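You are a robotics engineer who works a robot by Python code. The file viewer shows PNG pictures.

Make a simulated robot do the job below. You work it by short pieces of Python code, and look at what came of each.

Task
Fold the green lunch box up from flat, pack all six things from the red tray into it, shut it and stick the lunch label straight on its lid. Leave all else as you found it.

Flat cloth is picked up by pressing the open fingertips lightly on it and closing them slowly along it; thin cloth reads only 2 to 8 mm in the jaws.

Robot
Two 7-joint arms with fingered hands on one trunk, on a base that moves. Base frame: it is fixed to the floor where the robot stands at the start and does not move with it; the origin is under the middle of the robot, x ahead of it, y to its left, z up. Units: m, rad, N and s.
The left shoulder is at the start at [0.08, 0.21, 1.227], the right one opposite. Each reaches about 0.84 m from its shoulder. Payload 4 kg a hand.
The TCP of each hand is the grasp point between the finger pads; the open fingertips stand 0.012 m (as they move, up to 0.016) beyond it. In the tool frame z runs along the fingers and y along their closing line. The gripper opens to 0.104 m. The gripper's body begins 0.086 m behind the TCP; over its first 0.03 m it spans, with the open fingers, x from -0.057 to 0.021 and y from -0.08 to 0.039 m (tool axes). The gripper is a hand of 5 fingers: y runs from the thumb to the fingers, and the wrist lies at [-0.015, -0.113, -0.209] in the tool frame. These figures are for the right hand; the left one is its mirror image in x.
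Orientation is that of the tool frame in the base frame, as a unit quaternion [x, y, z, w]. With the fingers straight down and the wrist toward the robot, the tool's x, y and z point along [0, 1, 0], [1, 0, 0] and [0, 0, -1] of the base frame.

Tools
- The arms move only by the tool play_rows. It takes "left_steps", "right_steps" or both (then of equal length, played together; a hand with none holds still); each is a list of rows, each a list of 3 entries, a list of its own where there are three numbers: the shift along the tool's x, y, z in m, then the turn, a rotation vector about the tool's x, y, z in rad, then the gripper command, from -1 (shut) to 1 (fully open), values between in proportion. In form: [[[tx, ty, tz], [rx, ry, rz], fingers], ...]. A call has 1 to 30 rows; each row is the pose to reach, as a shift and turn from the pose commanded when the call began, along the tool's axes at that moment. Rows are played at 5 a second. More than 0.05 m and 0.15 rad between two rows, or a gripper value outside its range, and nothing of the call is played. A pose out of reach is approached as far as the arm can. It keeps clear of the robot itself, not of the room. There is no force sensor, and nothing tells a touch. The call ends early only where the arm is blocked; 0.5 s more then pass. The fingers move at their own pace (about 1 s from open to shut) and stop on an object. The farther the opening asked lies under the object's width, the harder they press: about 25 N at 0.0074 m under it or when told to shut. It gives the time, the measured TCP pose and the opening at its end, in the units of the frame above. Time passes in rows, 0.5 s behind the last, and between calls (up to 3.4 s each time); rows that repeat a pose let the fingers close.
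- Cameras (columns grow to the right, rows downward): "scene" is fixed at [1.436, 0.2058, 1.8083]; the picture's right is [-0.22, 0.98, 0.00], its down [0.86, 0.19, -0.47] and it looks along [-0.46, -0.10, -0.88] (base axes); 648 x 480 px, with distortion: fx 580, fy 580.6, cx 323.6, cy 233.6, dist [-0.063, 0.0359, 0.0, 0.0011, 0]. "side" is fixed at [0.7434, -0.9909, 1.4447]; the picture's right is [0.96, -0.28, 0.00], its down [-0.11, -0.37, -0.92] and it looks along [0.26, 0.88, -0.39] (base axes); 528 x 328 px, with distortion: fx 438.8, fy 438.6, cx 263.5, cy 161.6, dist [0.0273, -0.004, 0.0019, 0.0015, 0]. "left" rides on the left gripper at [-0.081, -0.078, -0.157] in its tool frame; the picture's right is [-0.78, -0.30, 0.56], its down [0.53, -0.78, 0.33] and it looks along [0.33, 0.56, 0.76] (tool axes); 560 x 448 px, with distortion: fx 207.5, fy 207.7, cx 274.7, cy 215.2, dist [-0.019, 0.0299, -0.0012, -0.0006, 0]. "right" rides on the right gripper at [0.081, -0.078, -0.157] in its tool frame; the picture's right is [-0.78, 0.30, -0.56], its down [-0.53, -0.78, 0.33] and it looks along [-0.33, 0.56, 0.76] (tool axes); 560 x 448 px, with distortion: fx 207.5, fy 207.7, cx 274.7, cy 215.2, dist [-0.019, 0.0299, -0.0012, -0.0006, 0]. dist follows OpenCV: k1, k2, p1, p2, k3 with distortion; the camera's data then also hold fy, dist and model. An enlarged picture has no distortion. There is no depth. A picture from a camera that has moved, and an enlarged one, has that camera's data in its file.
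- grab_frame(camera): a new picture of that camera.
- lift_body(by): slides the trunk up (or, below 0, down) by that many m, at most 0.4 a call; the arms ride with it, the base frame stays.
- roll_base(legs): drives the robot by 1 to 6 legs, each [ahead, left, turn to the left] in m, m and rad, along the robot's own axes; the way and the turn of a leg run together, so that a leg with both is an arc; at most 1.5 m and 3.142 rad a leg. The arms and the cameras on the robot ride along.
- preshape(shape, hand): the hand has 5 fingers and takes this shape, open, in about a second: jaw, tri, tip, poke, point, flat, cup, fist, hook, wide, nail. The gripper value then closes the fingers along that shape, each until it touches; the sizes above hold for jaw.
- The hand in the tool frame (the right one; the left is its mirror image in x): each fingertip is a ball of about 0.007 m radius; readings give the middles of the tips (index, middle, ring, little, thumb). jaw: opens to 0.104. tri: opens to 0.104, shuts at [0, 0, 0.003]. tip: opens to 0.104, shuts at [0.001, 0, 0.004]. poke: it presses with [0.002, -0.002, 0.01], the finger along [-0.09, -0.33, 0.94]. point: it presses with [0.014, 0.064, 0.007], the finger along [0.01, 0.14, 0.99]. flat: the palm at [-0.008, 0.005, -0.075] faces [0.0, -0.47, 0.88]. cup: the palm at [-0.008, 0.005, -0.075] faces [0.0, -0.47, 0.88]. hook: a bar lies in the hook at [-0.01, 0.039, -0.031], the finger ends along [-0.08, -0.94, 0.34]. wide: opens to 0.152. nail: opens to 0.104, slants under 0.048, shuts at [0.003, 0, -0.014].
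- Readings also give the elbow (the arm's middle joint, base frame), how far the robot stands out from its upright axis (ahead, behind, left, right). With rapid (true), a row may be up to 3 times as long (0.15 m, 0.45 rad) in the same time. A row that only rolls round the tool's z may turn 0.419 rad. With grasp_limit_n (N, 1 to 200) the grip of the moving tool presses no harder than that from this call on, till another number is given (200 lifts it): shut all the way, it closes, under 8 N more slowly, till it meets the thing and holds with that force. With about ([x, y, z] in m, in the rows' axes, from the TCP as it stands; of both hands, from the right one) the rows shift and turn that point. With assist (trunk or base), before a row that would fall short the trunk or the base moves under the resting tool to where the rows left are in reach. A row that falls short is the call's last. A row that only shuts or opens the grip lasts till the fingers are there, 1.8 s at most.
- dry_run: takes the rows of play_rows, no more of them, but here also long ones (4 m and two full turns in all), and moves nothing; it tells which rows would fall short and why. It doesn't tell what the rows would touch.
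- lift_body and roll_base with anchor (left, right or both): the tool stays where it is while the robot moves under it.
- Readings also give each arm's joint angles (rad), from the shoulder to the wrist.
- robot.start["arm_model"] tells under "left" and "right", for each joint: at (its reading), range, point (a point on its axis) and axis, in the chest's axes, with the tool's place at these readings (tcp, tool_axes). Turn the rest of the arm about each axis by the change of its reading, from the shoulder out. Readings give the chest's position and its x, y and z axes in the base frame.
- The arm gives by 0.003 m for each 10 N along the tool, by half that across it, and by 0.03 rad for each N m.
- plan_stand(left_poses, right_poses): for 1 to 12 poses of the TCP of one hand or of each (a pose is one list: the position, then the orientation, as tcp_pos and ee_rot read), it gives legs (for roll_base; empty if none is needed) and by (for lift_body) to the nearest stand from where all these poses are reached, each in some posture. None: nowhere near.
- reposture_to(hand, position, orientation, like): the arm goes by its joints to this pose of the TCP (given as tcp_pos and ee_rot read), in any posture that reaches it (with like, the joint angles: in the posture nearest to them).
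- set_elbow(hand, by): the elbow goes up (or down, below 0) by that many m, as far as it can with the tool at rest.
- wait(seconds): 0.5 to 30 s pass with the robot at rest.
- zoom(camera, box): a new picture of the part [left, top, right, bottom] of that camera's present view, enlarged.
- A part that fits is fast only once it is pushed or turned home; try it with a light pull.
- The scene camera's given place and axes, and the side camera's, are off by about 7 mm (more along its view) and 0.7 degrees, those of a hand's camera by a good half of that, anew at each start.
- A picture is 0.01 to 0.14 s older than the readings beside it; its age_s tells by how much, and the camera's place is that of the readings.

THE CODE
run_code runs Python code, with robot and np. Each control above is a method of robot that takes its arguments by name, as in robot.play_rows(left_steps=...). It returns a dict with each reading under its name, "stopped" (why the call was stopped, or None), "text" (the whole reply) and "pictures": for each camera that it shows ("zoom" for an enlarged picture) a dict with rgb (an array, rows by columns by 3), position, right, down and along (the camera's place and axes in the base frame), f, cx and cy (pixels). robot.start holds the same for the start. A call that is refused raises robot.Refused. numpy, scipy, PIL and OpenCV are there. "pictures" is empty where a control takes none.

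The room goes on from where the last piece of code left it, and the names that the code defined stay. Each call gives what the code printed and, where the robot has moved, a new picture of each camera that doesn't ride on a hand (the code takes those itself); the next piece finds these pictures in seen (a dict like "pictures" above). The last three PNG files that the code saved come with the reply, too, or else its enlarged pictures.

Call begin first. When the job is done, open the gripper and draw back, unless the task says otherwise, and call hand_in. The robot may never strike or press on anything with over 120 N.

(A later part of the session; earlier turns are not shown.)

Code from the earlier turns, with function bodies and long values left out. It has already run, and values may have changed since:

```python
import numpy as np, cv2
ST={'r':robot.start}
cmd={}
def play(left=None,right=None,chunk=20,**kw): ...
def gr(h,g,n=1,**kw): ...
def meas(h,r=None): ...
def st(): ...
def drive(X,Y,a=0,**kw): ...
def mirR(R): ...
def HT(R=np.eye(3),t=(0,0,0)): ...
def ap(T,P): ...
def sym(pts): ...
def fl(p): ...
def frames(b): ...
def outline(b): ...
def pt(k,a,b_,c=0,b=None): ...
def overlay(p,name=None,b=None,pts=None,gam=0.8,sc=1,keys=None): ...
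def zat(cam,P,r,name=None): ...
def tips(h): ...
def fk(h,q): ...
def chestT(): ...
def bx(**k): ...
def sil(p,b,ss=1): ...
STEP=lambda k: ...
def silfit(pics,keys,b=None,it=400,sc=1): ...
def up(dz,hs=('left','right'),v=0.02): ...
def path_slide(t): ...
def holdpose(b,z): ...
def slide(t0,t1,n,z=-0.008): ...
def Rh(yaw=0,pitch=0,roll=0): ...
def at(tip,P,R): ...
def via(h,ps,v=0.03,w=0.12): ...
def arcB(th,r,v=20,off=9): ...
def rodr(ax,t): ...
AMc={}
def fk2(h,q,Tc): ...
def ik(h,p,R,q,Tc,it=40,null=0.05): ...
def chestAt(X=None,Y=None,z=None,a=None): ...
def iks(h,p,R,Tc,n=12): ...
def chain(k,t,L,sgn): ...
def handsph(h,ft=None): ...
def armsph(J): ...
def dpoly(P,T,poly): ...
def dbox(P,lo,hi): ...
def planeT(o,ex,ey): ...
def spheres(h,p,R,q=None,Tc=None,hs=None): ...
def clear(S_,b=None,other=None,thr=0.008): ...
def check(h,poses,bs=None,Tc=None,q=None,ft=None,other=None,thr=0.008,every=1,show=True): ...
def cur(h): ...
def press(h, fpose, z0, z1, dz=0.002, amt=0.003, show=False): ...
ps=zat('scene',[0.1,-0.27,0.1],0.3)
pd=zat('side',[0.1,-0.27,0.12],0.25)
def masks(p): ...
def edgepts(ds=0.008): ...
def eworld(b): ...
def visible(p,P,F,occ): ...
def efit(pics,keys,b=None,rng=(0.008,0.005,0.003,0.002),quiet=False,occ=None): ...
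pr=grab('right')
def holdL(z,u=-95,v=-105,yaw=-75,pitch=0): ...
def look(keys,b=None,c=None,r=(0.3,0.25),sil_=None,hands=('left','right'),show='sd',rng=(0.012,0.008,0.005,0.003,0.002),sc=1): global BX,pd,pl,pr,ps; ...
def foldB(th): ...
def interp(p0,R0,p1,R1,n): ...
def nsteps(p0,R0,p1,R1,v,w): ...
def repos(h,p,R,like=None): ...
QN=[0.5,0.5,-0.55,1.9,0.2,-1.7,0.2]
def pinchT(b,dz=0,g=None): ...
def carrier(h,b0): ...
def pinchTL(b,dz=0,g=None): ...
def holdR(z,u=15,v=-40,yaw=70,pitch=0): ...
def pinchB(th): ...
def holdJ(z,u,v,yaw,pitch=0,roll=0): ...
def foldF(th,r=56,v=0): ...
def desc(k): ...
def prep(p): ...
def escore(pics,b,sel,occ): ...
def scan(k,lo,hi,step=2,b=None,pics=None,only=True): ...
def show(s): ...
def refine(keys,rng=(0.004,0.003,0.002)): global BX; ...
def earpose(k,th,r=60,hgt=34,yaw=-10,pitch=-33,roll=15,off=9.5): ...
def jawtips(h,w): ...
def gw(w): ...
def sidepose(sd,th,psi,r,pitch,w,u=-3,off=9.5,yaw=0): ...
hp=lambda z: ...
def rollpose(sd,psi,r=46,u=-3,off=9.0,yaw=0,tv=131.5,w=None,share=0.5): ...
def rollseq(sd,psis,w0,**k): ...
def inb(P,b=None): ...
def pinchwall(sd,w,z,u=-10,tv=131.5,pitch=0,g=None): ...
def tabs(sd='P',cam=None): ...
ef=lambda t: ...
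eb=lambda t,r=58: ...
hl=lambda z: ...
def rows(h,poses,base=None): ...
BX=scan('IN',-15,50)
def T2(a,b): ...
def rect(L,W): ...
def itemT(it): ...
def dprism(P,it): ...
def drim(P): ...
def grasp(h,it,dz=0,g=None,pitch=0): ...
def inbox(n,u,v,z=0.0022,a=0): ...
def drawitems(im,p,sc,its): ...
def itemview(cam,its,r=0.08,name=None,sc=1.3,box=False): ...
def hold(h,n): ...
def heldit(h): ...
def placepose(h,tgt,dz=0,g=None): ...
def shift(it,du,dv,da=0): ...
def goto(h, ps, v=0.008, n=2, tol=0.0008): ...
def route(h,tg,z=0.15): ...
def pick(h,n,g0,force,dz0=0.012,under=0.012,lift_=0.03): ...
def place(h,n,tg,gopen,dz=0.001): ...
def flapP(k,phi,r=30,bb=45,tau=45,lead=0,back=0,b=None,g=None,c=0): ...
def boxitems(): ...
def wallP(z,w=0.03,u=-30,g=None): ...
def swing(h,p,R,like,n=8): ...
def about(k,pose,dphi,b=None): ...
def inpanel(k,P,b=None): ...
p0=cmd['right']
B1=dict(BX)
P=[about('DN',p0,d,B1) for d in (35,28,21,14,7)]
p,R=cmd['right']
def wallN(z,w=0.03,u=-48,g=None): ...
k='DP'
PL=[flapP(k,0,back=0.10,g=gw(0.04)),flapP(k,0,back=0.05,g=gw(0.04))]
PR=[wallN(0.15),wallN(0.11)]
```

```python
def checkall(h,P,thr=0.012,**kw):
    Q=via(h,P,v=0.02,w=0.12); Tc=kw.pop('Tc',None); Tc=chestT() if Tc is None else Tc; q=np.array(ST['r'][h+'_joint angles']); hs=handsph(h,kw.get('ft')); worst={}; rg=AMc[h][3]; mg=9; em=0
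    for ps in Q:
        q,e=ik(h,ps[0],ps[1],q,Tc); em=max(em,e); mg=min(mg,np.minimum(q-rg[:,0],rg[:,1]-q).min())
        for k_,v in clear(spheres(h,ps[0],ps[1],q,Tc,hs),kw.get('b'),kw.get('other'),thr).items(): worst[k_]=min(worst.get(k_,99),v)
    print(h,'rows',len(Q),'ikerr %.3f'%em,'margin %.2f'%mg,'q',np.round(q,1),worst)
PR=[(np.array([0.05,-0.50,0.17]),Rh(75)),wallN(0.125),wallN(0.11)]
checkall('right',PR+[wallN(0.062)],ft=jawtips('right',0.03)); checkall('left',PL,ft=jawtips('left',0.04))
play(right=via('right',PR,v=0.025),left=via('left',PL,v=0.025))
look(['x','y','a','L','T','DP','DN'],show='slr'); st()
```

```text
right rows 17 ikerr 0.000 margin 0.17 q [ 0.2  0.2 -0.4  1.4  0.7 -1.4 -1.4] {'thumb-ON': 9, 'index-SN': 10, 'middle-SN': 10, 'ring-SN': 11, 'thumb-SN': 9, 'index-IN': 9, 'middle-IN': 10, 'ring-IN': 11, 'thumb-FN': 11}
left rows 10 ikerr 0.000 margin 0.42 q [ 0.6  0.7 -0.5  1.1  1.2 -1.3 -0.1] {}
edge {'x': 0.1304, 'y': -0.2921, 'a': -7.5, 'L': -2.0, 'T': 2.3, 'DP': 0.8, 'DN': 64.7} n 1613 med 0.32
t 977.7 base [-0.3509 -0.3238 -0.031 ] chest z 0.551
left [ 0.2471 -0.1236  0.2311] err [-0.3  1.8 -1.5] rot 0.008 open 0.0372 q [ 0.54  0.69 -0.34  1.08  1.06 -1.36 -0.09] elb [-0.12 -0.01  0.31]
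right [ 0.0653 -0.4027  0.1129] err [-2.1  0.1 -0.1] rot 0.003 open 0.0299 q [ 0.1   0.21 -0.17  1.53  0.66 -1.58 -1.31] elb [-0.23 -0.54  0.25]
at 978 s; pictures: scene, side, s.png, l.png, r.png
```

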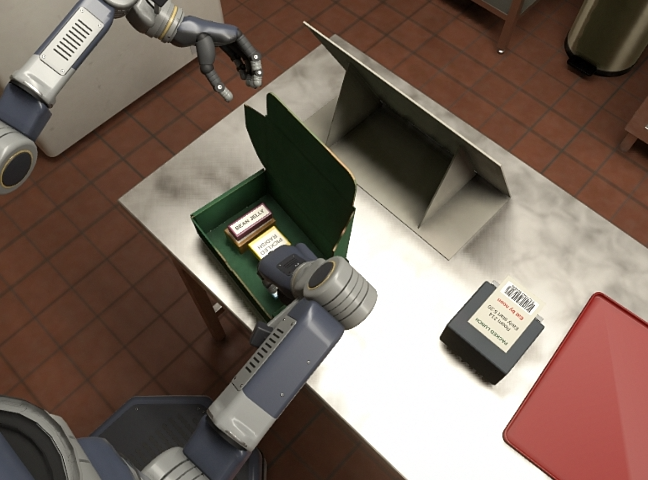

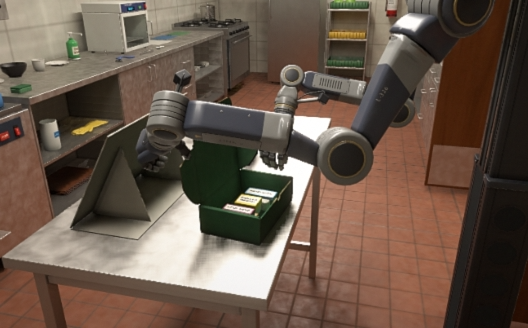

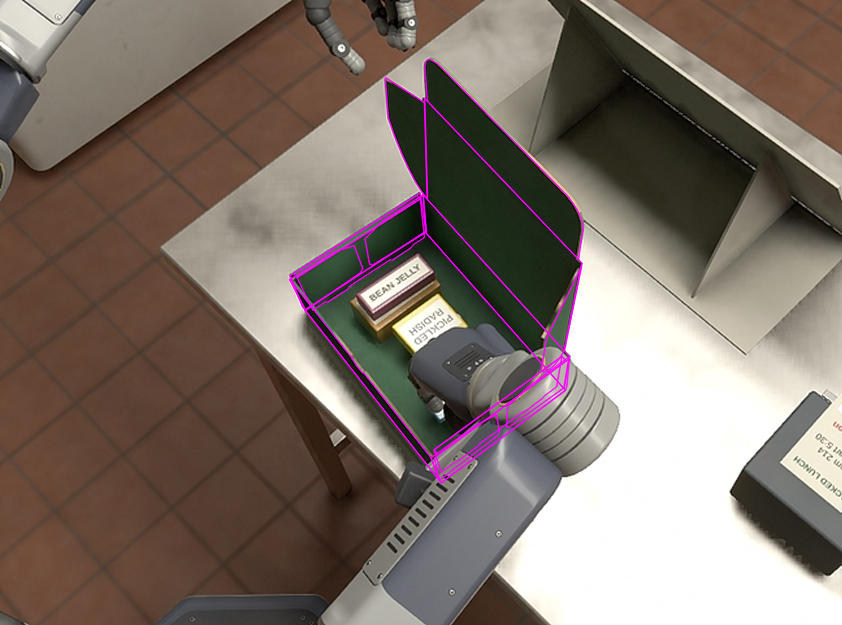

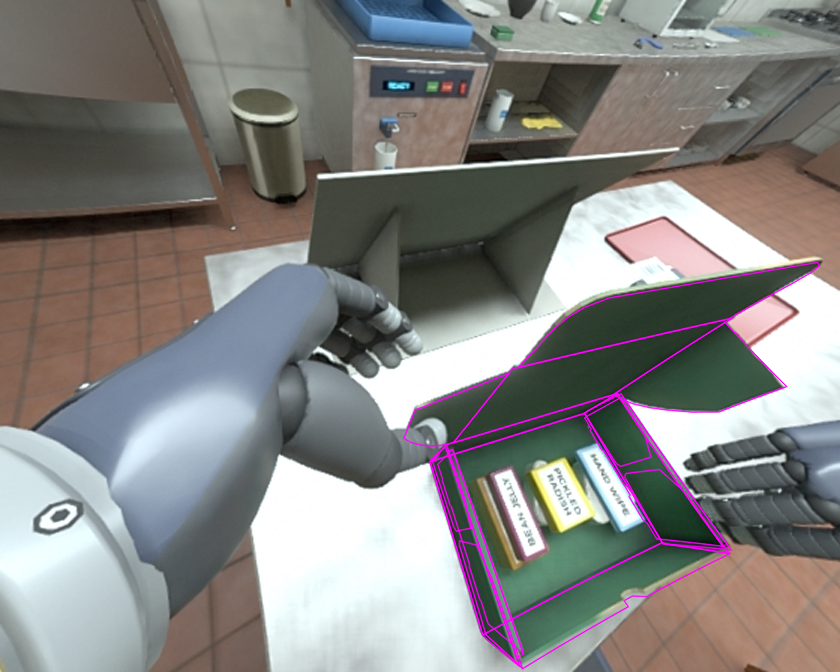

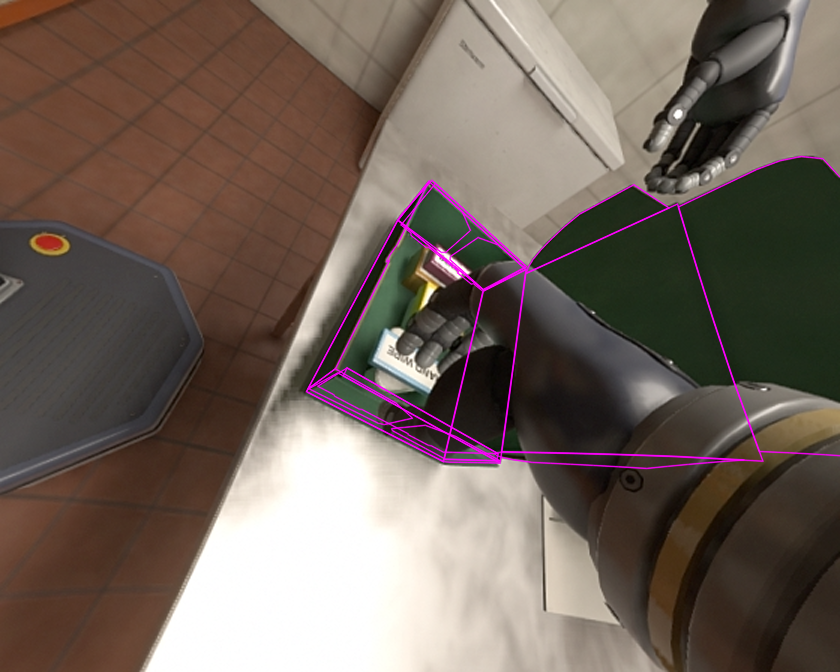

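```python
print(goto('right',wallN(0.062),v=0.012,n=1)); gr('right',gw(0.016)); print(gr('right',gw(-0.002),1,grasp_limit_n=14))
print(goto('left',flapP(k,BX['DP'],g=gw(0.04)),v=0.012))
gr('left',gw(0.014)); print(gr('left',-1,1,grasp_limit_n=20))
p0=cmd['left']; B1=dict(BX)
check('left',[about('DP',p0,d,B1) for d in (0,60,110)],bs=[bx(DP=B1['DP']+d) for d in (0,60,110)],other=cur('right'))
play(left=via('left',[about('DP',p0,d,B1) for d in range(5,66,5)],v=0.02,w=0.09)); st()
BX['DP']=60; look(['x','y','a','L','DP'],show='slr')
```

```text
[0.0011 0.0019 0.    ]
(0.008, [[0.0063, 0.0098, 0.004], [-0.0117, 0.0109, 0.0028], [-0.0266, 0.0101, -0.0003], [-0.0424, 0.0098, -0.0119], [-0.0001, -0.0099, 0.0017]])
[-0.      0.0002  0.0006]
(0.0, [[-0.0063, 0.0063, 0.0039], [0.0104, 0.0059, 0.0032], [0.0266, 0.0057, 0.0003], [0.0417, 0.0043, -0.0124], [0.0002, -0.0062, 0.0017]])
0 [ 0.239 -0.162  0.198]  q [ 0.5  0.6 -0.4  1.1  1.  -1.2 -0.1] elb [-0.14 -0.03  0.29] {'index-DP': -4, 'middle-DP': -4, 'ring-DP': -4, 'little-DP': -3, 'thumb-DP': -2}
1 [ 0.211 -0.175  0.2  ]  q [ 0.2  0.1 -0.5  1.7 -0.3 -1.   1.5] elb [-0.25 -0.1   0.25] {'index-DP': -4, 'middle-DP': -4, 'ring-DP': -4, 'little-DP': -3, 'thumb-DP': -2}
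2 [ 0.206 -0.201  0.2  ]  q [-0.3  0.6 -0.5  1.2 -0.7 -1.9  2.6] elb [-0.12 -0.14  0.29] {'index-DP': -4, 'middle-DP': -4, 'ring-DP': -4, 'little-DP': -3, 'thumb-DP': -2}
t 990.3 base [-0.3509 -0.3238 -0.031 ] chest z 0.551
left [ 0.2093 -0.1758  0.1996] err [-0.1  1.4 -0.7] rot 0.004 open 0.0 q [ 0.13  0.15 -0.44  1.7  -0.46 -1.1   1.66] elb [-0.24 -0.1   0.25]
right [ 0.0676 -0.4034  0.0645] err [-0.4  0.1  0.2] rot 0.004 open 0.008 q [ 0.1   0.19 -0.18  1.39  0.67 -1.45 -1.41] elb [-0.24 -0.54  0.25]
edge {'x': 0.1306, 'y': -0.2898, 'a': -8.2, 'L': -1.6, 'DP': 64.0} n 1426 med 0.31
at 990 s; pictures: scene, side, s.png, l.png, r.png
```

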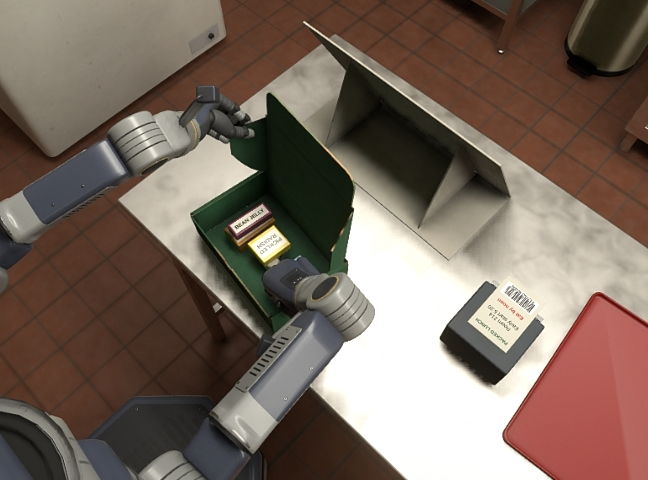

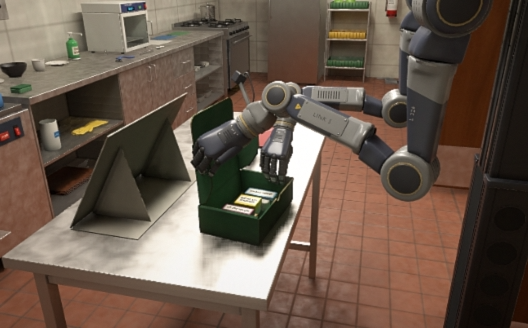

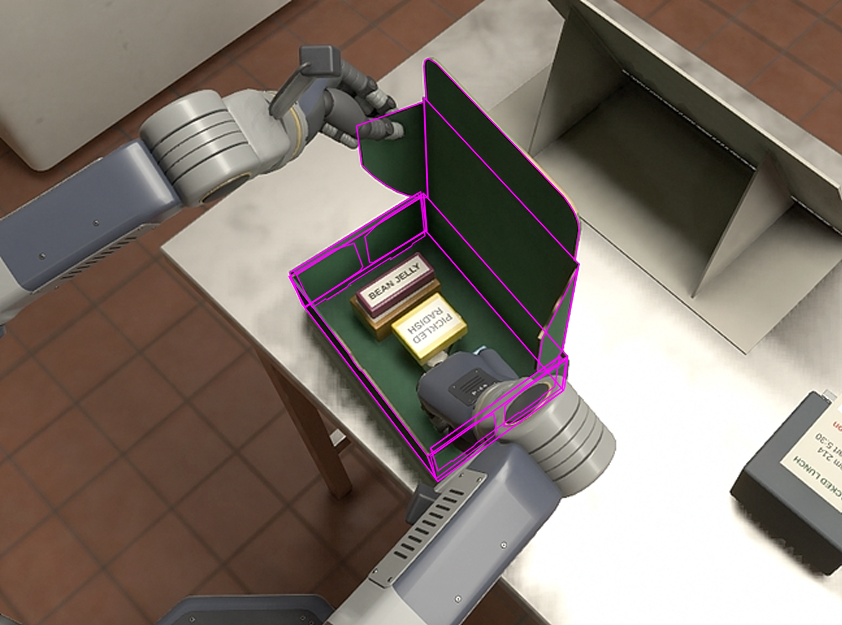

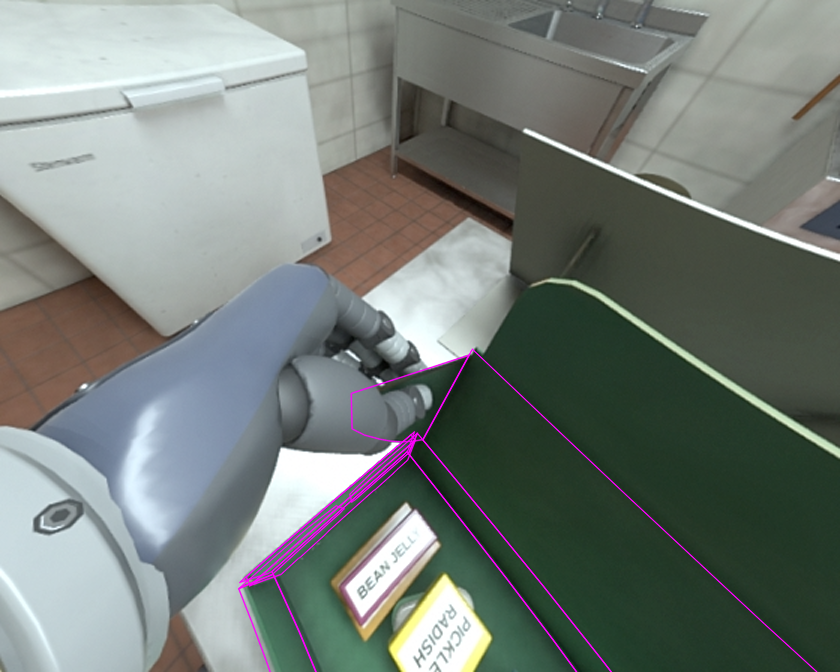

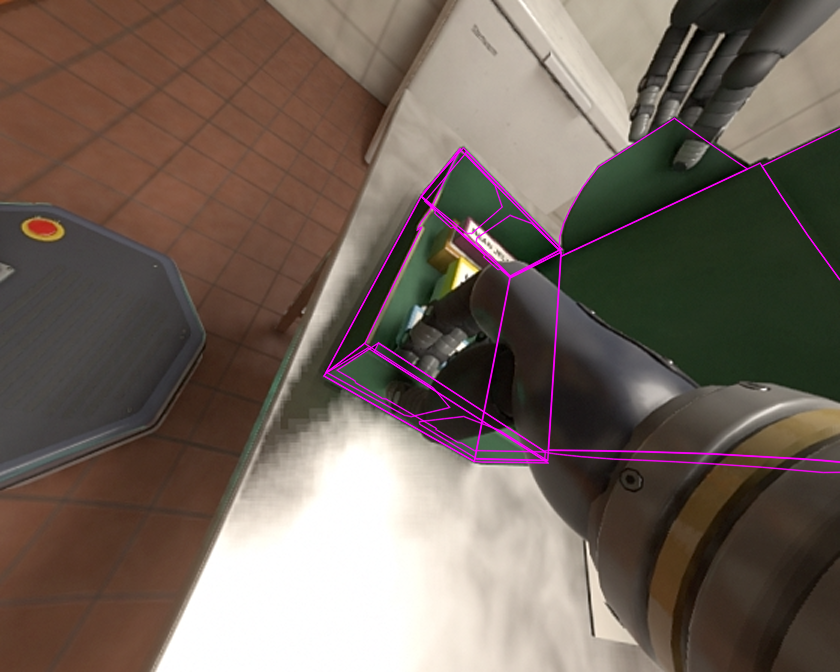

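```python
p0=cmd['left']; B1=dict(BX)
ok=play(left=via('left',[about('DP',p0,d,B1) for d in (7,14,21,28,35,43)],v=0.02,w=0.09)); st()
BX['DP']+=42; look(['x','y','a','L','DP'],show='r')
ok=play(left=via('left',[about('DP',p0,d,B1) for d in (35,28,21,14,7)],v=0.02,w=0.1)); gr('left',gw(0.035))
BX['DP']=67; look(['x','y','a','L','DP'],show='sl'); print(inpanel('DP',tips('left')))
```

```text
t 993.2 base [-0.3509 -0.3238 -0.031 ] chest z 0.552
left [ 0.2064 -0.1986  0.2001] err [-0.6  1.2 -0.1] rot 0.005 open 0.0 q [-0.27  0.54 -0.49  1.23 -0.7  -1.83  2.53] elb [-0.13 -0.14  0.28]
right [ 0.0677 -0.4035  0.0647] err [-0.4  0.   0.4] rot 0.004 open 0.0065 q [ 0.1   0.19 -0.18  1.39  0.67 -1.45 -1.41] elb [-0.24 -0.54  0.25]
edge {'x': 0.1313, 'y': -0.2903, 'a': -8.5, 'L': -1.7, 'DP': 105.8} n 1120 med 0.3
edge {'x': 0.1313, 'y': -0.2899, 'a': -8.4, 'L': -1.4, 'DP': 68.6} n 1383 med 0.32
[[ 27.1 -48.5 -20.5]
 [ 39.6 -36.7 -21.2]
 [ 53.8 -27.3 -19.2]
 [ 73.4 -25.5 -19.8]
 [ 26.6 -45.9  28.1]]
at 997 s; pictures: scene, side, r.png, s.png, l.png
```

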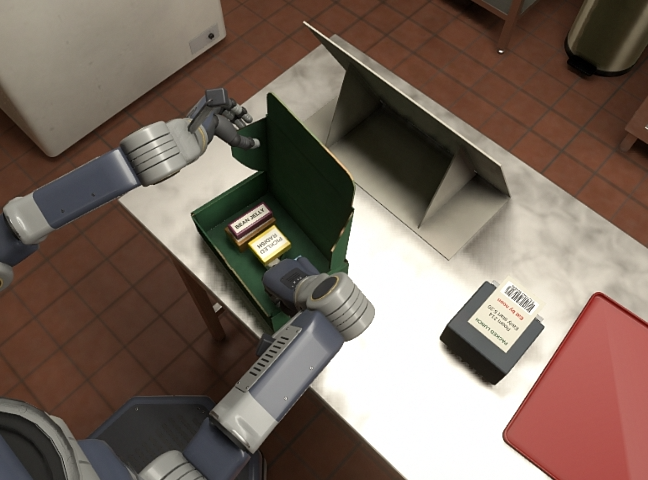

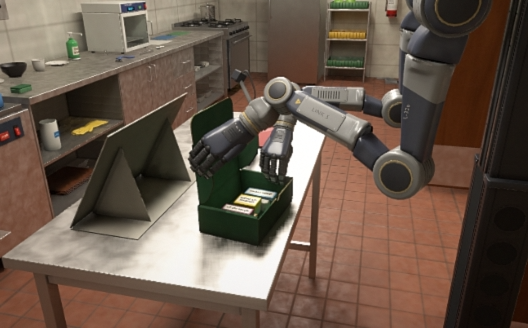

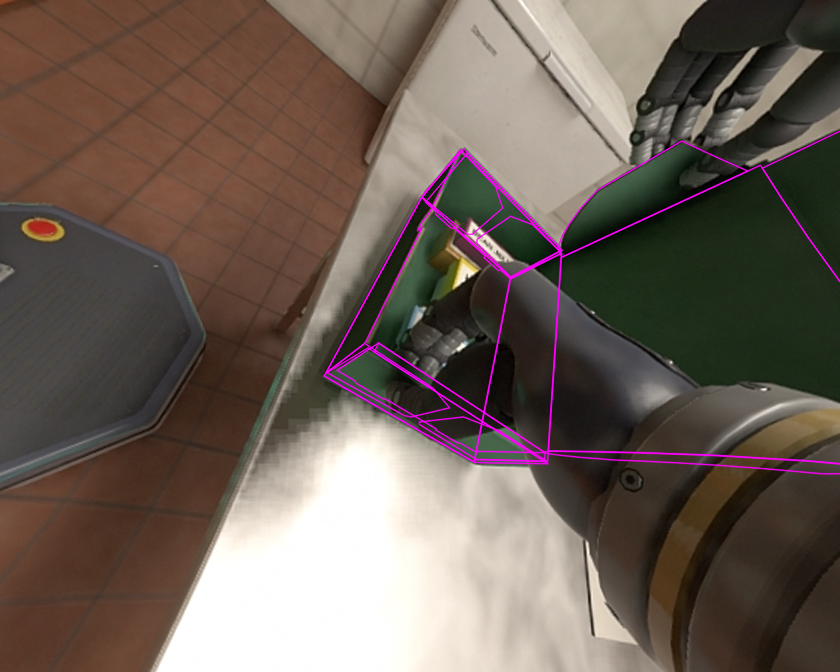

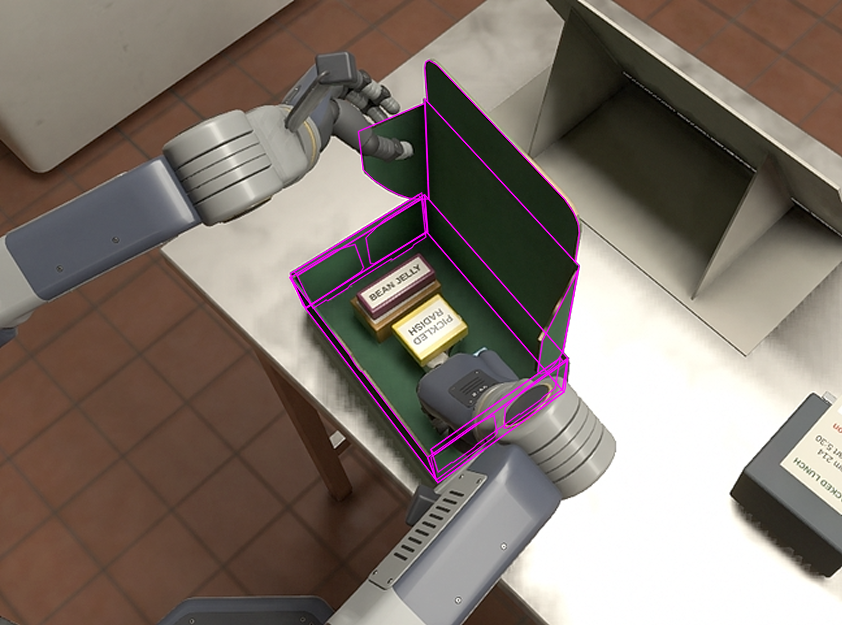

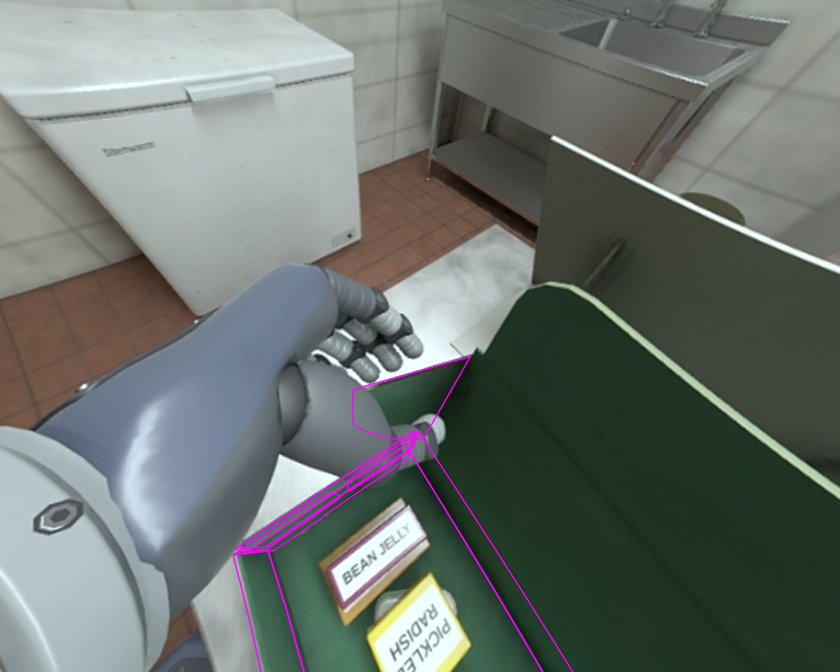

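```python
p,R=cmd['left']; PL=[(p-R[:,2]*0.07,R)]
gr('right',gw(0.03))
play(left=via('left',PL,v=0.02),right=via('right',[wallN(0.125)],v=0.015))
def tuckP(h,T,r=30,v0=0,tau=18,lead=0,back=0,b=None,g=None,c=0):
    b=dict(b or BX); b['T']=T; F=frames(b)['T']; s=1 if h=='left' else -1
    P=ap(F,np.array([r,v0,c])/1000); b['T']=T+lead; F=frames(b)['T']
    y=-F[:3,2]; z=-np.cos(np.radians(tau))*F[:3,0]+np.sin(np.radians(tau))*s*F[:3,1]; R=np.c_[np.cross(y,z),y,z]
    p,R=at([0,0,0.003],P-z*back,R); return (p,R,g)
for h,Y in (('left',-0.40),('right',-0.16)):
  for X,z in ((-0.42,0.58),(-0.48,0.55)):
    Tc=chestAt(X=X,Y=Y,z=z); print(h,X,Y,z)
    q=check(h,[tuckP(h,0,back=0.06)],ft=jawtips(h,0.04),Tc=Tc,q=np.array(QN))
    Ts=[0,30,60,80,95]
    check(h,[tuckP(h,f) for f in Ts],bs=[bx(T=f) for f in Ts],ft=jawtips(h,0.004),Tc=Tc,q=q,thr=0.02)
```

```text
left -0.42 -0.4 0.58
0 [ 0.226 -0.324  0.317]  q [-0.   1.  -0.7  1.1  0.1 -1.5  0.3] elb [-0.09 -0.18  0.41] {}
0 [ 0.225 -0.305  0.26 ]  q [ 0.   0.9 -0.7  1.1  0.1 -1.4  0.3] elb [-0.11 -0.17  0.39] {'index-T': -1, 'middle-T': 0, 'ring-T': 0, 'little-T': 2, 'thumb-T': 0}
1 [ 0.209 -0.302  0.257]  q [ 0.3  0.5 -0.9  1.4 -0.5 -1.   0.7] elb [-0.21 -0.14  0.31] {'index-T': -1, 'middle-T': 0, 'ring-T': 0, 'little-T': 2, 'thumb-T': 0}
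2 [ 0.196 -0.3    0.246]  q [ 0.4  0.2 -1.   1.3 -1.7 -0.7  1.7] elb [-0.29 -0.15  0.29] {'index-T': -1, 'middle-T': 0, 'ring-T': 0, 'little-T': 2, 'thumb-T': 0}
3 [ 0.191 -0.3    0.235]  q [ 0.3  0.4 -1.1  0.9 -2.  -1.2  2.3] elb [-0.25 -0.15  0.3 ] {'index-T': -1, 'middle-T': 0, 'ring-T': 0, 'little-T': 2, 'thumb-T': 0}
4 [ 0.19  -0.3    0.227]  q [-0.2  0.6 -1.1  0.3 -1.8 -1.6  2.7] elb [-0.19 -0.2   0.32] {'wristj-F': 13, 'index-T': -1, 'middle-T': 0, 'ring-T': 0, 'little-T': 2, 'thumb-T': 0}
left -0.48 -0.4 0.55
0 [ 0.226 -0.324  0.317]  q [-0.1  1.3 -0.7  0.7  0.2 -1.4  0.3] elb [-0.12 -0.21  0.44] {}
0 [ 0.225 -0.305  0.26 ]  q [-0.1  1.1 -0.7  0.7  0.2 -1.2  0.3] elb [-0.14 -0.19  0.41] {'index-T': -1, 'middle-T': 0, 'ring-T': 0, 'little-T': 2, 'thumb-T': 0}
1 [ 0.209 -0.302  0.257]  q [ 0.2  0.7 -0.8  1.2 -0.3 -1.   0.7] elb [-0.22 -0.14  0.32] {'index-T': -1, 'middle-T': 0, 'ring-T': 0, 'little-T': 2, 'thumb-T': 0}
2 [ 0.196 -0.3    0.246]  q [ 0.2  0.5 -0.9  1.2 -1.5 -0.7  1.6] elb [-0.29 -0.15  0.27] {'index-T': -1, 'middle-T': 0, 'ring-T': 0, 'little-T': 2, 'thumb-T': 0}
3 [ 0.191 -0.3    0.235]  q [ 0.2  0.5 -1.1  0.8 -1.9 -1.1  2.3] elb [-0.26 -0.15  0.29] {'index-T': -1, 'middle-T': 0, 'ring-T': 0, 'little-T': 2, 'thumb-T': 0}
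4 [ 0.19  -0.3    0.227]  q [-0.3  0.7 -1.1  0.1 -1.7 -1.5  2.8] elb [-0.21 -0.23  0.32] {'wristj-F': 14, 'index-T': -1, 'middle-T': 0, 'ring-T': 0, 'little-T': 2, 'thumb-T': 0}
right -0.42 -0.16 0.58
0 [ 0.232 -0.285  0.317]  q [-0.   1.1 -0.7  1.   0.  -1.6  0.5] elb [-0.09 -0.38  0.42] {}
0 [ 0.225 -0.303  0.26 ]  q [ 0.   0.9 -0.7  1.  -0.  -1.5  0.5] elb [-0.11 -0.39  0.39] {'index-T': -1, 'middle-T': 0, 'ring-T': 0, 'little-T': 2, 'thumb-T': 0}
1 [ 0.209 -0.3    0.257]  q [ 0.2  0.6 -0.9  1.4 -0.6 -1.2  0.9] elb [-0.19 -0.42  0.32] {'index-T': -1, 'middle-T': 0, 'ring-T': 0, 'little-T': 2, 'thumb-T': 0}
2 [ 0.196 -0.299  0.246]  q [ 0.3  0.4 -1.1  1.2 -1.4 -1.1  1.6] elb [-0.25 -0.42  0.3 ] {'index-T': -1, 'middle-T': 0, 'ring-T': 0, 'little-T': 2, 'thumb-T': 0}
3 [ 0.192 -0.298  0.235]  q [ 0.1  0.5 -1.1  0.8 -1.7 -1.4  2.1] elb [-0.22 -0.4   0.31] {'index-T': -1, 'middle-T': 0, 'ring-T': 0, 'little-T': 2, 'thumb-T': 0}
4 [ 0.191 -0.298  0.227] IKERR 0.002 q [-0.4  0.7 -1.   0.1 -1.5 -1.7  2.6] elb [-0.17 -0.32  0.34] {'wristj-F': 15, 'index-T': -1, 'middle-T': 0, 'ring-T': 0, 'little-T': 2, 'thumb-T': 0}
right -0.48 -0.16 0.55
0 [ 0.232 -0.285  0.317]  q [-0.1  1.3 -0.6  0.6  0.1 -1.4  0.5] elb [-0.12 -0.35  0.45] {}
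0 [ 0.225 -0.303  0.26 ]  q [-0.1  1.2 -0.6  0.6  0.1 -1.3  0.5] elb [-0.13 -0.37  0.42] {'index-T': -1, 'middle-T': 0, 'ring-T': 0, 'little-T': 2, 'thumb-T': 0}
1 [ 0.209 -0.3    0.257]  q [ 0.1  0.8 -0.9  1.1 -0.5 -1.2  0.9] elb [-0.2  -0.41  0.33] {'index-T': -1, 'middle-T': 0, 'ring-T': 0, 'little-T': 2, 'thumb-T': 0}
2 [ 0.196 -0.299  0.246]  q [ 0.2  0.6 -1.1  1.1 -1.2 -1.1  1.6] elb [-0.25 -0.42  0.3 ] {'index-T': -1, 'middle-T': 0, 'ring-T': 0, 'little-T': 2, 'thumb-T': 0}
3 [ 0.192 -0.298  0.235]  q [ 0.   0.6 -1.1  0.6 -1.5 -1.4  2.2] elb [-0.23 -0.39  0.3 ] {'index-T': -1, 'middle-T': 0, 'ring-T': 0, 'little-T': 2, 'thumb-T': 0}
4 [ 0.191 -0.298  0.227] IKERR 0.015 q [-0.3  0.8 -1.1  0.1 -1.5 -1.6  2.6] elb [-0.21 -0.32  0.33] {'index-T': -1, 'middle-T': 0, 'ring-T': 0, 'little-T': 2, 'thumb-T': 0}
at 1000 s; pictures: scene, side
```

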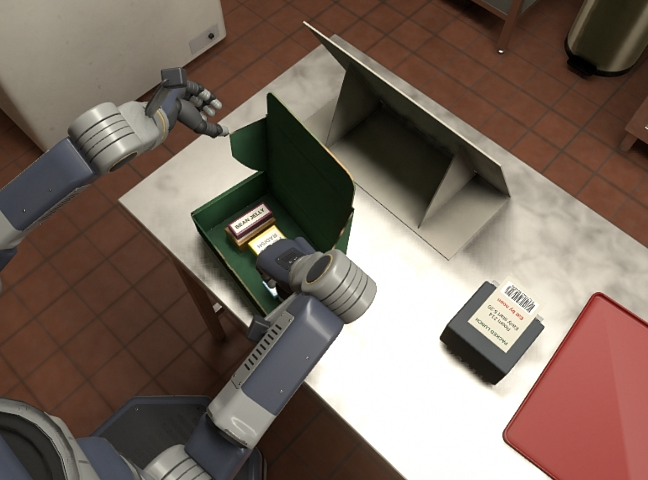

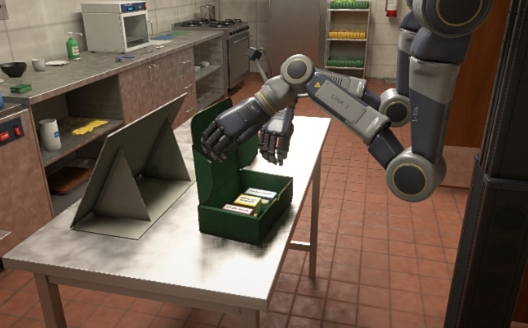

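```python
PR=[(np.array([0.04,-0.50,0.17]),Rh(75)),(np.array([0.10,-0.56,0.20]),Rh(55))]
PL=[(np.array([0.15,-0.16,0.33]),Rh(20,20,0),gw(0.04))]
checkall('right',PR); checkall('left',PL)
play(right=via('right',PR,v=0.025),left=via('left',PL,v=0.025))
drive(-0.42,-0.41)
look(['x','y','a','L','T','DP','DN'],show='s'); boxitems()
PL=[tuckP('left',BX['T'],back=0.10,g=gw(0.04)),tuckP('left',BX['T'],back=0.055,g=gw(0.04))]
checkall('left',PL,ft=jawtips('left',0.04),other=cur('right'))
Ts=[0,30,60,80,95]
check('left',[tuckP('left',f) for f in Ts],bs=[bx(T=f) for f in Ts],ft=jawtips('left',0.004),thr=0.02,other=cur('right'),q=np.array(QN))
```

```text
right rows 11 ikerr 0.000 margin 0.16 q [ 0.5  0.3 -0.1  1.7  0.7 -1.8 -1.1] {}
left rows 9 ikerr 0.000 margin 0.41 q [ 0.1  0.3 -0.5  2.1 -0.5 -1.6  0.6] {}
base [-0.4201 -0.4087 -0.1456] [0.545, 0.27, 0.299, 0.395]
edge {'x': 0.1319, 'y': -0.2909, 'a': -8.4, 'L': -1.4, 'T': 2.7, 'DP': 69.0, 'DN': 66.4} n 2231 med 0.33
left rows 12 ikerr 0.000 margin 0.32 q [-0.1  1.  -0.5  1.2 -0.1 -1.5  0.2] {}
0 [ 0.225 -0.306  0.26 ]  q [ 0.1  0.9 -0.7  1.1  0.1 -1.4  0.3] elb [-0.11 -0.17  0.36] {'index-T': -1, 'middle-T': 0, 'ring-T': 0, 'little-T': 2, 'thumb-T': 0}
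1 [ 0.209 -0.303  0.257]  q [ 0.3  0.5 -0.9  1.5 -0.4 -1.   0.6] elb [-0.21 -0.15  0.29] {'index-T': -1, 'middle-T': 0, 'ring-T': 0, 'little-T': 2, 'thumb-T': 0}
2 [ 0.196 -0.301  0.246]  q [ 0.4  0.2 -0.9  1.4 -1.6 -0.6  1.6] elb [-0.3  -0.17  0.26] {'index-T': -1, 'middle-T': 0, 'ring-T': 0, 'little-T': 2, 'thumb-T': 0}
3 [ 0.192 -0.301  0.235]  q [ 0.4  0.3 -1.1  1.1 -2.1 -1.   2.3] elb [-0.27 -0.15  0.26] {'index-T': -1, 'middle-T': 0, 'ring-T': 0, 'little-T': 2, 'thumb-T': 0}
4 [ 0.191 -0.301  0.227]  q [ 0.1  0.5 -1.1  0.6 -2.  -1.5  2.6] elb [-0.21 -0.17  0.28] {'wristj-F': 13, 'index-T': -1, 'middle-T': 0, 'ring-T': 0, 'little-T': 2, 'thumb-T': 0}
at 1005 s; pictures: scene, side, s.png
```

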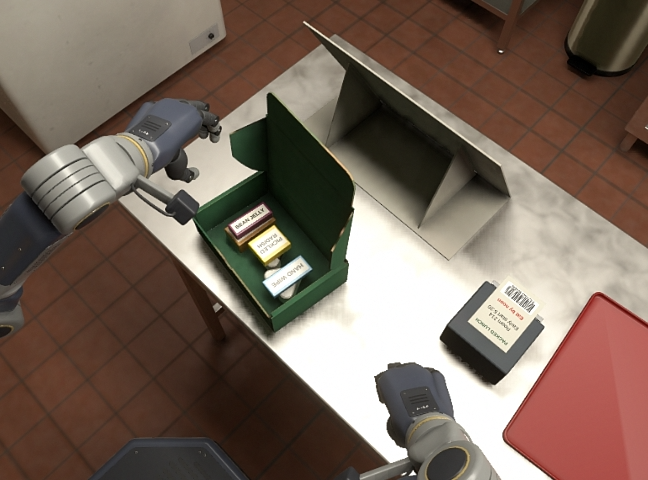

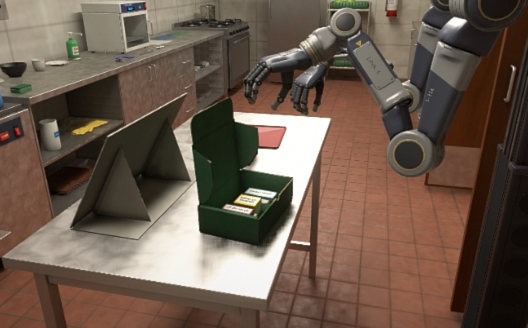

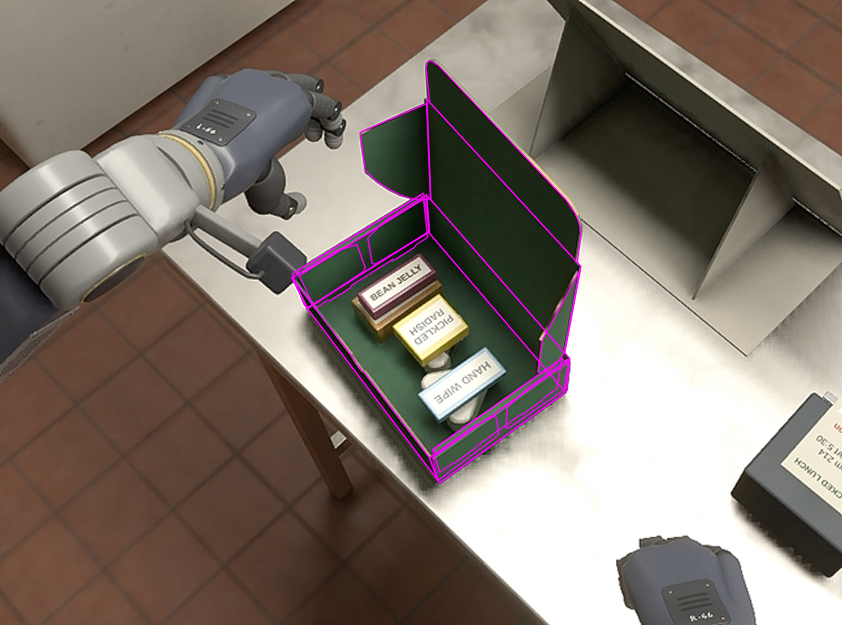

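```python
h='left'
play(left=via(h,PL,v=0.025))
print(goto(h,tuckP(h,2,v0=-8,g=gw(0.04)),v=0.012))
gr(h,gw(0.014)); print(gr(h,-1,1,grasp_limit_n=25))
p0=cmd[h]; B1=dict(BX)
play(left=via(h,[about('T',p0,d,B1) for d in range(5,41,5)],v=0.02,w=0.09)); st(); print(ST['r']['left_fingertips'])
BX['T']=33; look(['x','y','a','L','T'],show='sdr',rng=(0.016,0.012,0.008,0.005,0.003,0.002))
```

```text
[-0.0006  0.0005 -0.0001]
(0.0003, [[-0.0034, 0.0053, 0.0028], [0.0104, 0.0045, 0.0035], [0.0277, 0.0044, 0.0007], [0.0429, 0.0044, -0.0119], [-0.0001, -0.0075, 0.0033]])
t 1014.9 base [-0.42   -0.4083 -0.1456] chest z 0.552
left [ 0.201  -0.311   0.2564] err [-0.6 -0.   5.5] rot 0.016 open 0.0003 q [ 0.17  0.31 -0.69  1.56 -0.78 -0.78  0.73] elb [-0.27 -0.17  0.26]
right [ 0.0303 -0.6456  0.2004] err [ 1.1  0.3 -1. ] rot 0.002 open 0.0302 q [ 0.35  0.34  0.04  1.69  0.63 -1.81 -1.13] elb [-0.27 -0.65  0.26]
[[-0.0026, 0.0052, 0.003], [0.0116, 0.0044, 0.0039], [0.0292, 0.0041, 0.0011], [0.0424, 0.0046, -0.0109], [0.0011, -0.0072, 0.0021]]
edge {'x': 0.1344, 'y': -0.2996, 'a': -4.4, 'L': 2.2, 'T': 25.6} n 1294 med 0.58
at 1015 s; pictures: scene, side, s.png, d.png, r.png
```

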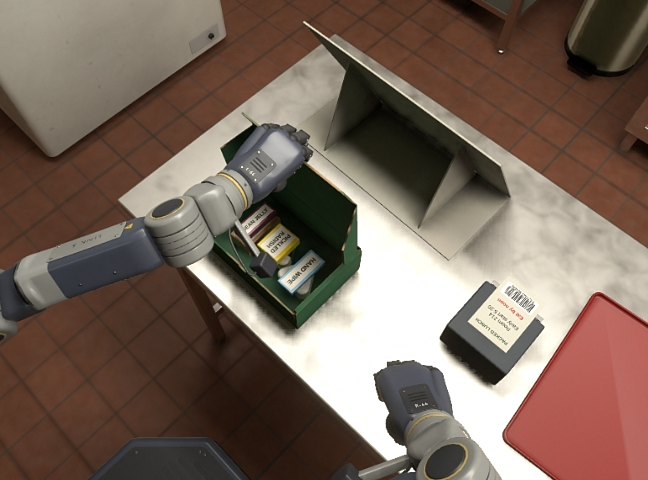

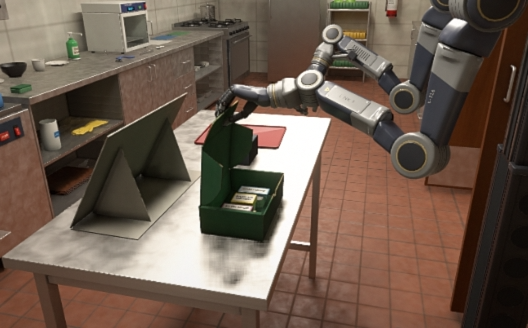

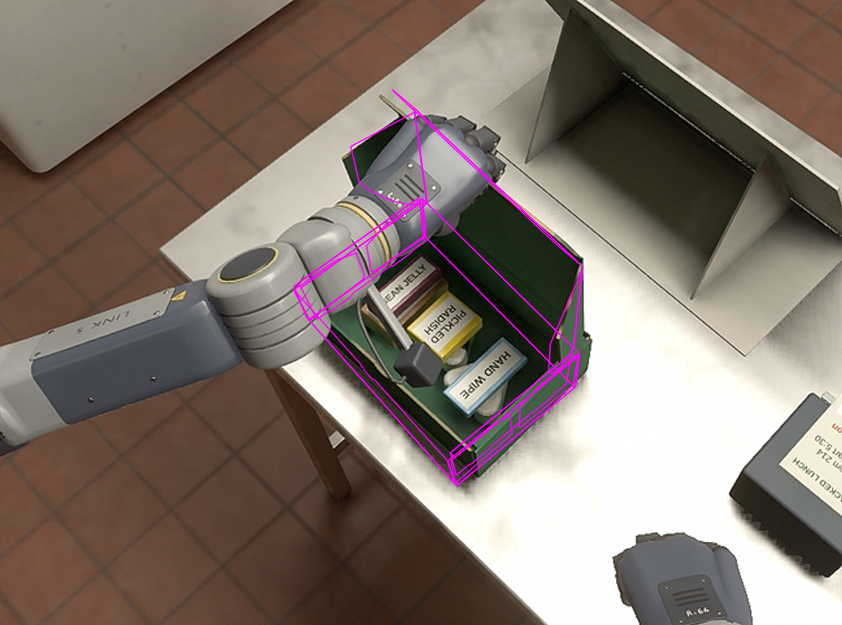

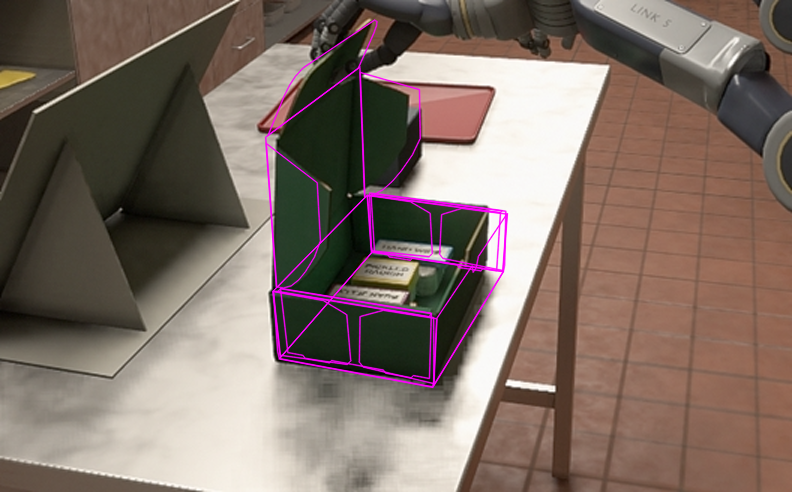

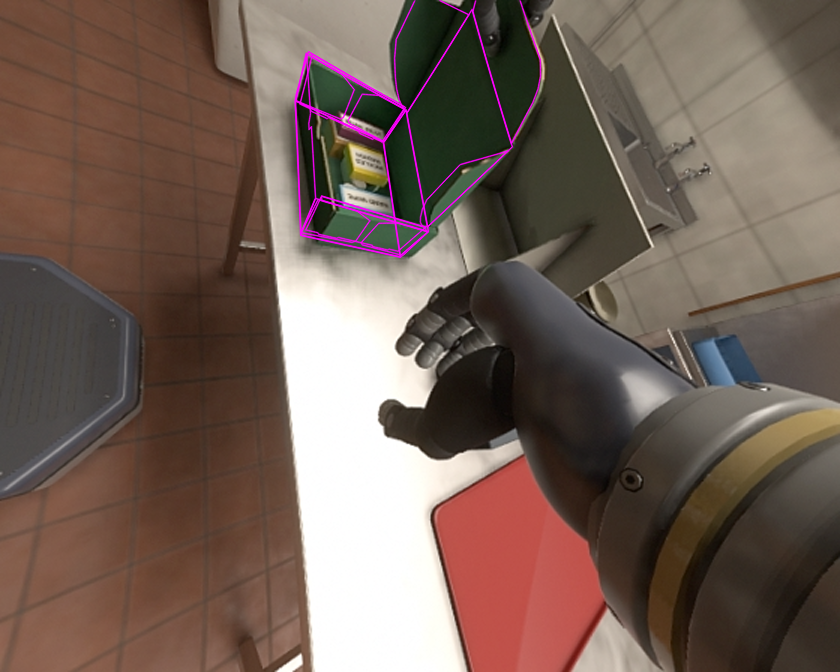

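```python
best=[]
for x,y,a in ((0.145,-0.30,0),(0.148,-0.298,2),(0.143,-0.303,-1)):
    c=efit([ps,pd,pr],['x','y','a','L','T'],bx(x=x,y=y,a=a,L=9,T=30),rng=(0.012,0.008,0.005,0.003,0.002))
BX=c; refine(['x','y','a','L','T','DP','DN']); show('sdr')
```

```text
edge {'x': 0.1456, 'y': -0.3018, 'a': 0.4, 'L': 7.6, 'T': 34.9} n 1518 med 0.37
edge {'x': 0.1456, 'y': -0.3018, 'a': 0.4, 'L': 7.6, 'T': 21.1} n 1554 med 0.37
edge {'x': 0.1456, 'y': -0.3019, 'a': 0.4, 'L': 7.6, 'T': 39.9} n 1524 med 0.36
edge {'x': 0.1457, 'y': -0.302, 'a': 0.4, 'L': 7.5, 'T': 40.7, 'DP': 68.4, 'DN': 67.3} n 1725 med 0.38
at 1015 s; pictures: s.png, d.png, r.png
```

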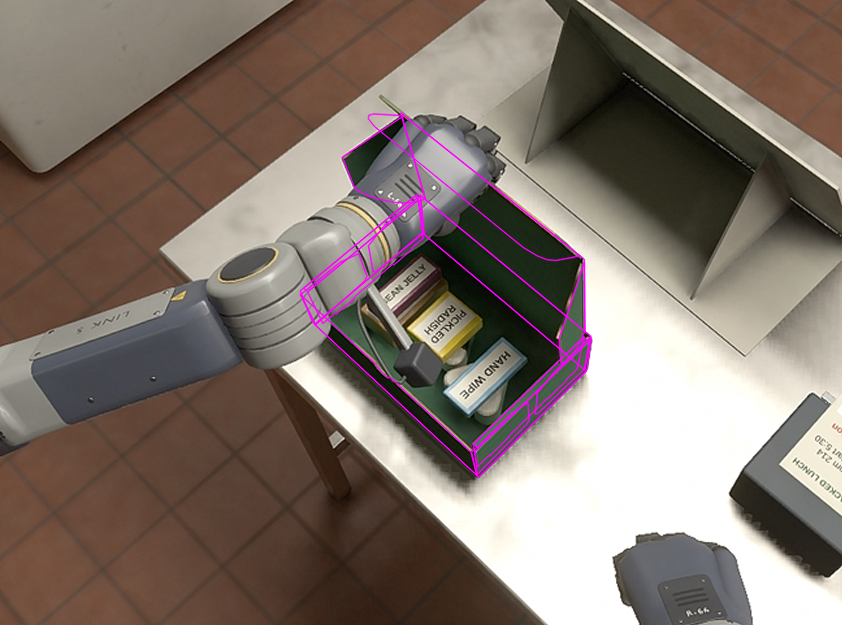

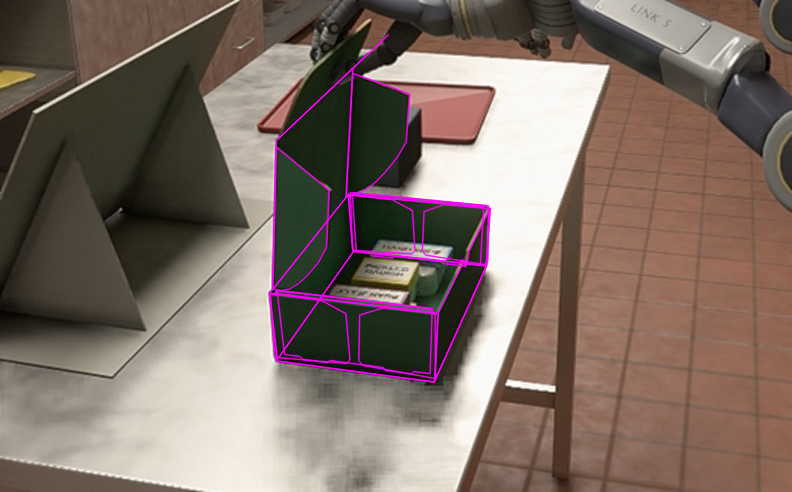

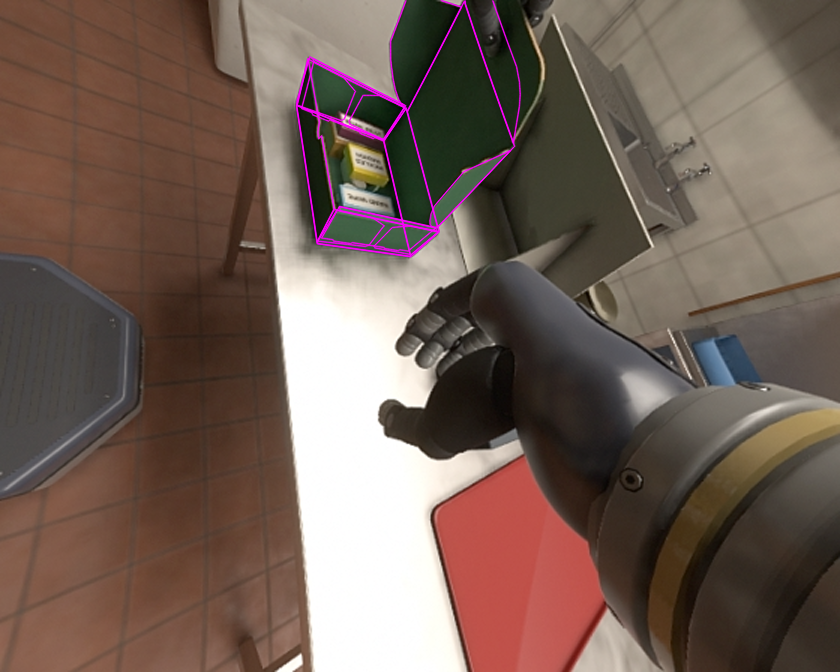

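```python
BX['T']=20; refine(['x','y','a','L','T'],rng=(0.005,0.003,0.002)); show('sd'); print(inpanel('T',tips('left')))
p,R=meas('left'); F=frames(BX)['T']; print(inpanel('T',p)); print(np.round(F[:3,:3].T@R,2))
```

```text
edge {'x': 0.1457, 'y': -0.302, 'a': 0.4, 'L': 7.5, 'T': 21.2} n 1758 med 0.37
[[ 30.  -12.   -6.2]
 [ 32.3   2.   -6.9]
 [ 39.   18.5  -7.4]
 [ 53.5  28.8  -6.1]
 [ 29.1  -7.    5.7]]
[32.4 -9.4 -0.7]
[[ 0.23  0.21 -0.95]
 [ 0.97 -0.13  0.21]
 [-0.08 -0.97 -0.24]]
at 1015 s; pictures: s.png, d.png
```

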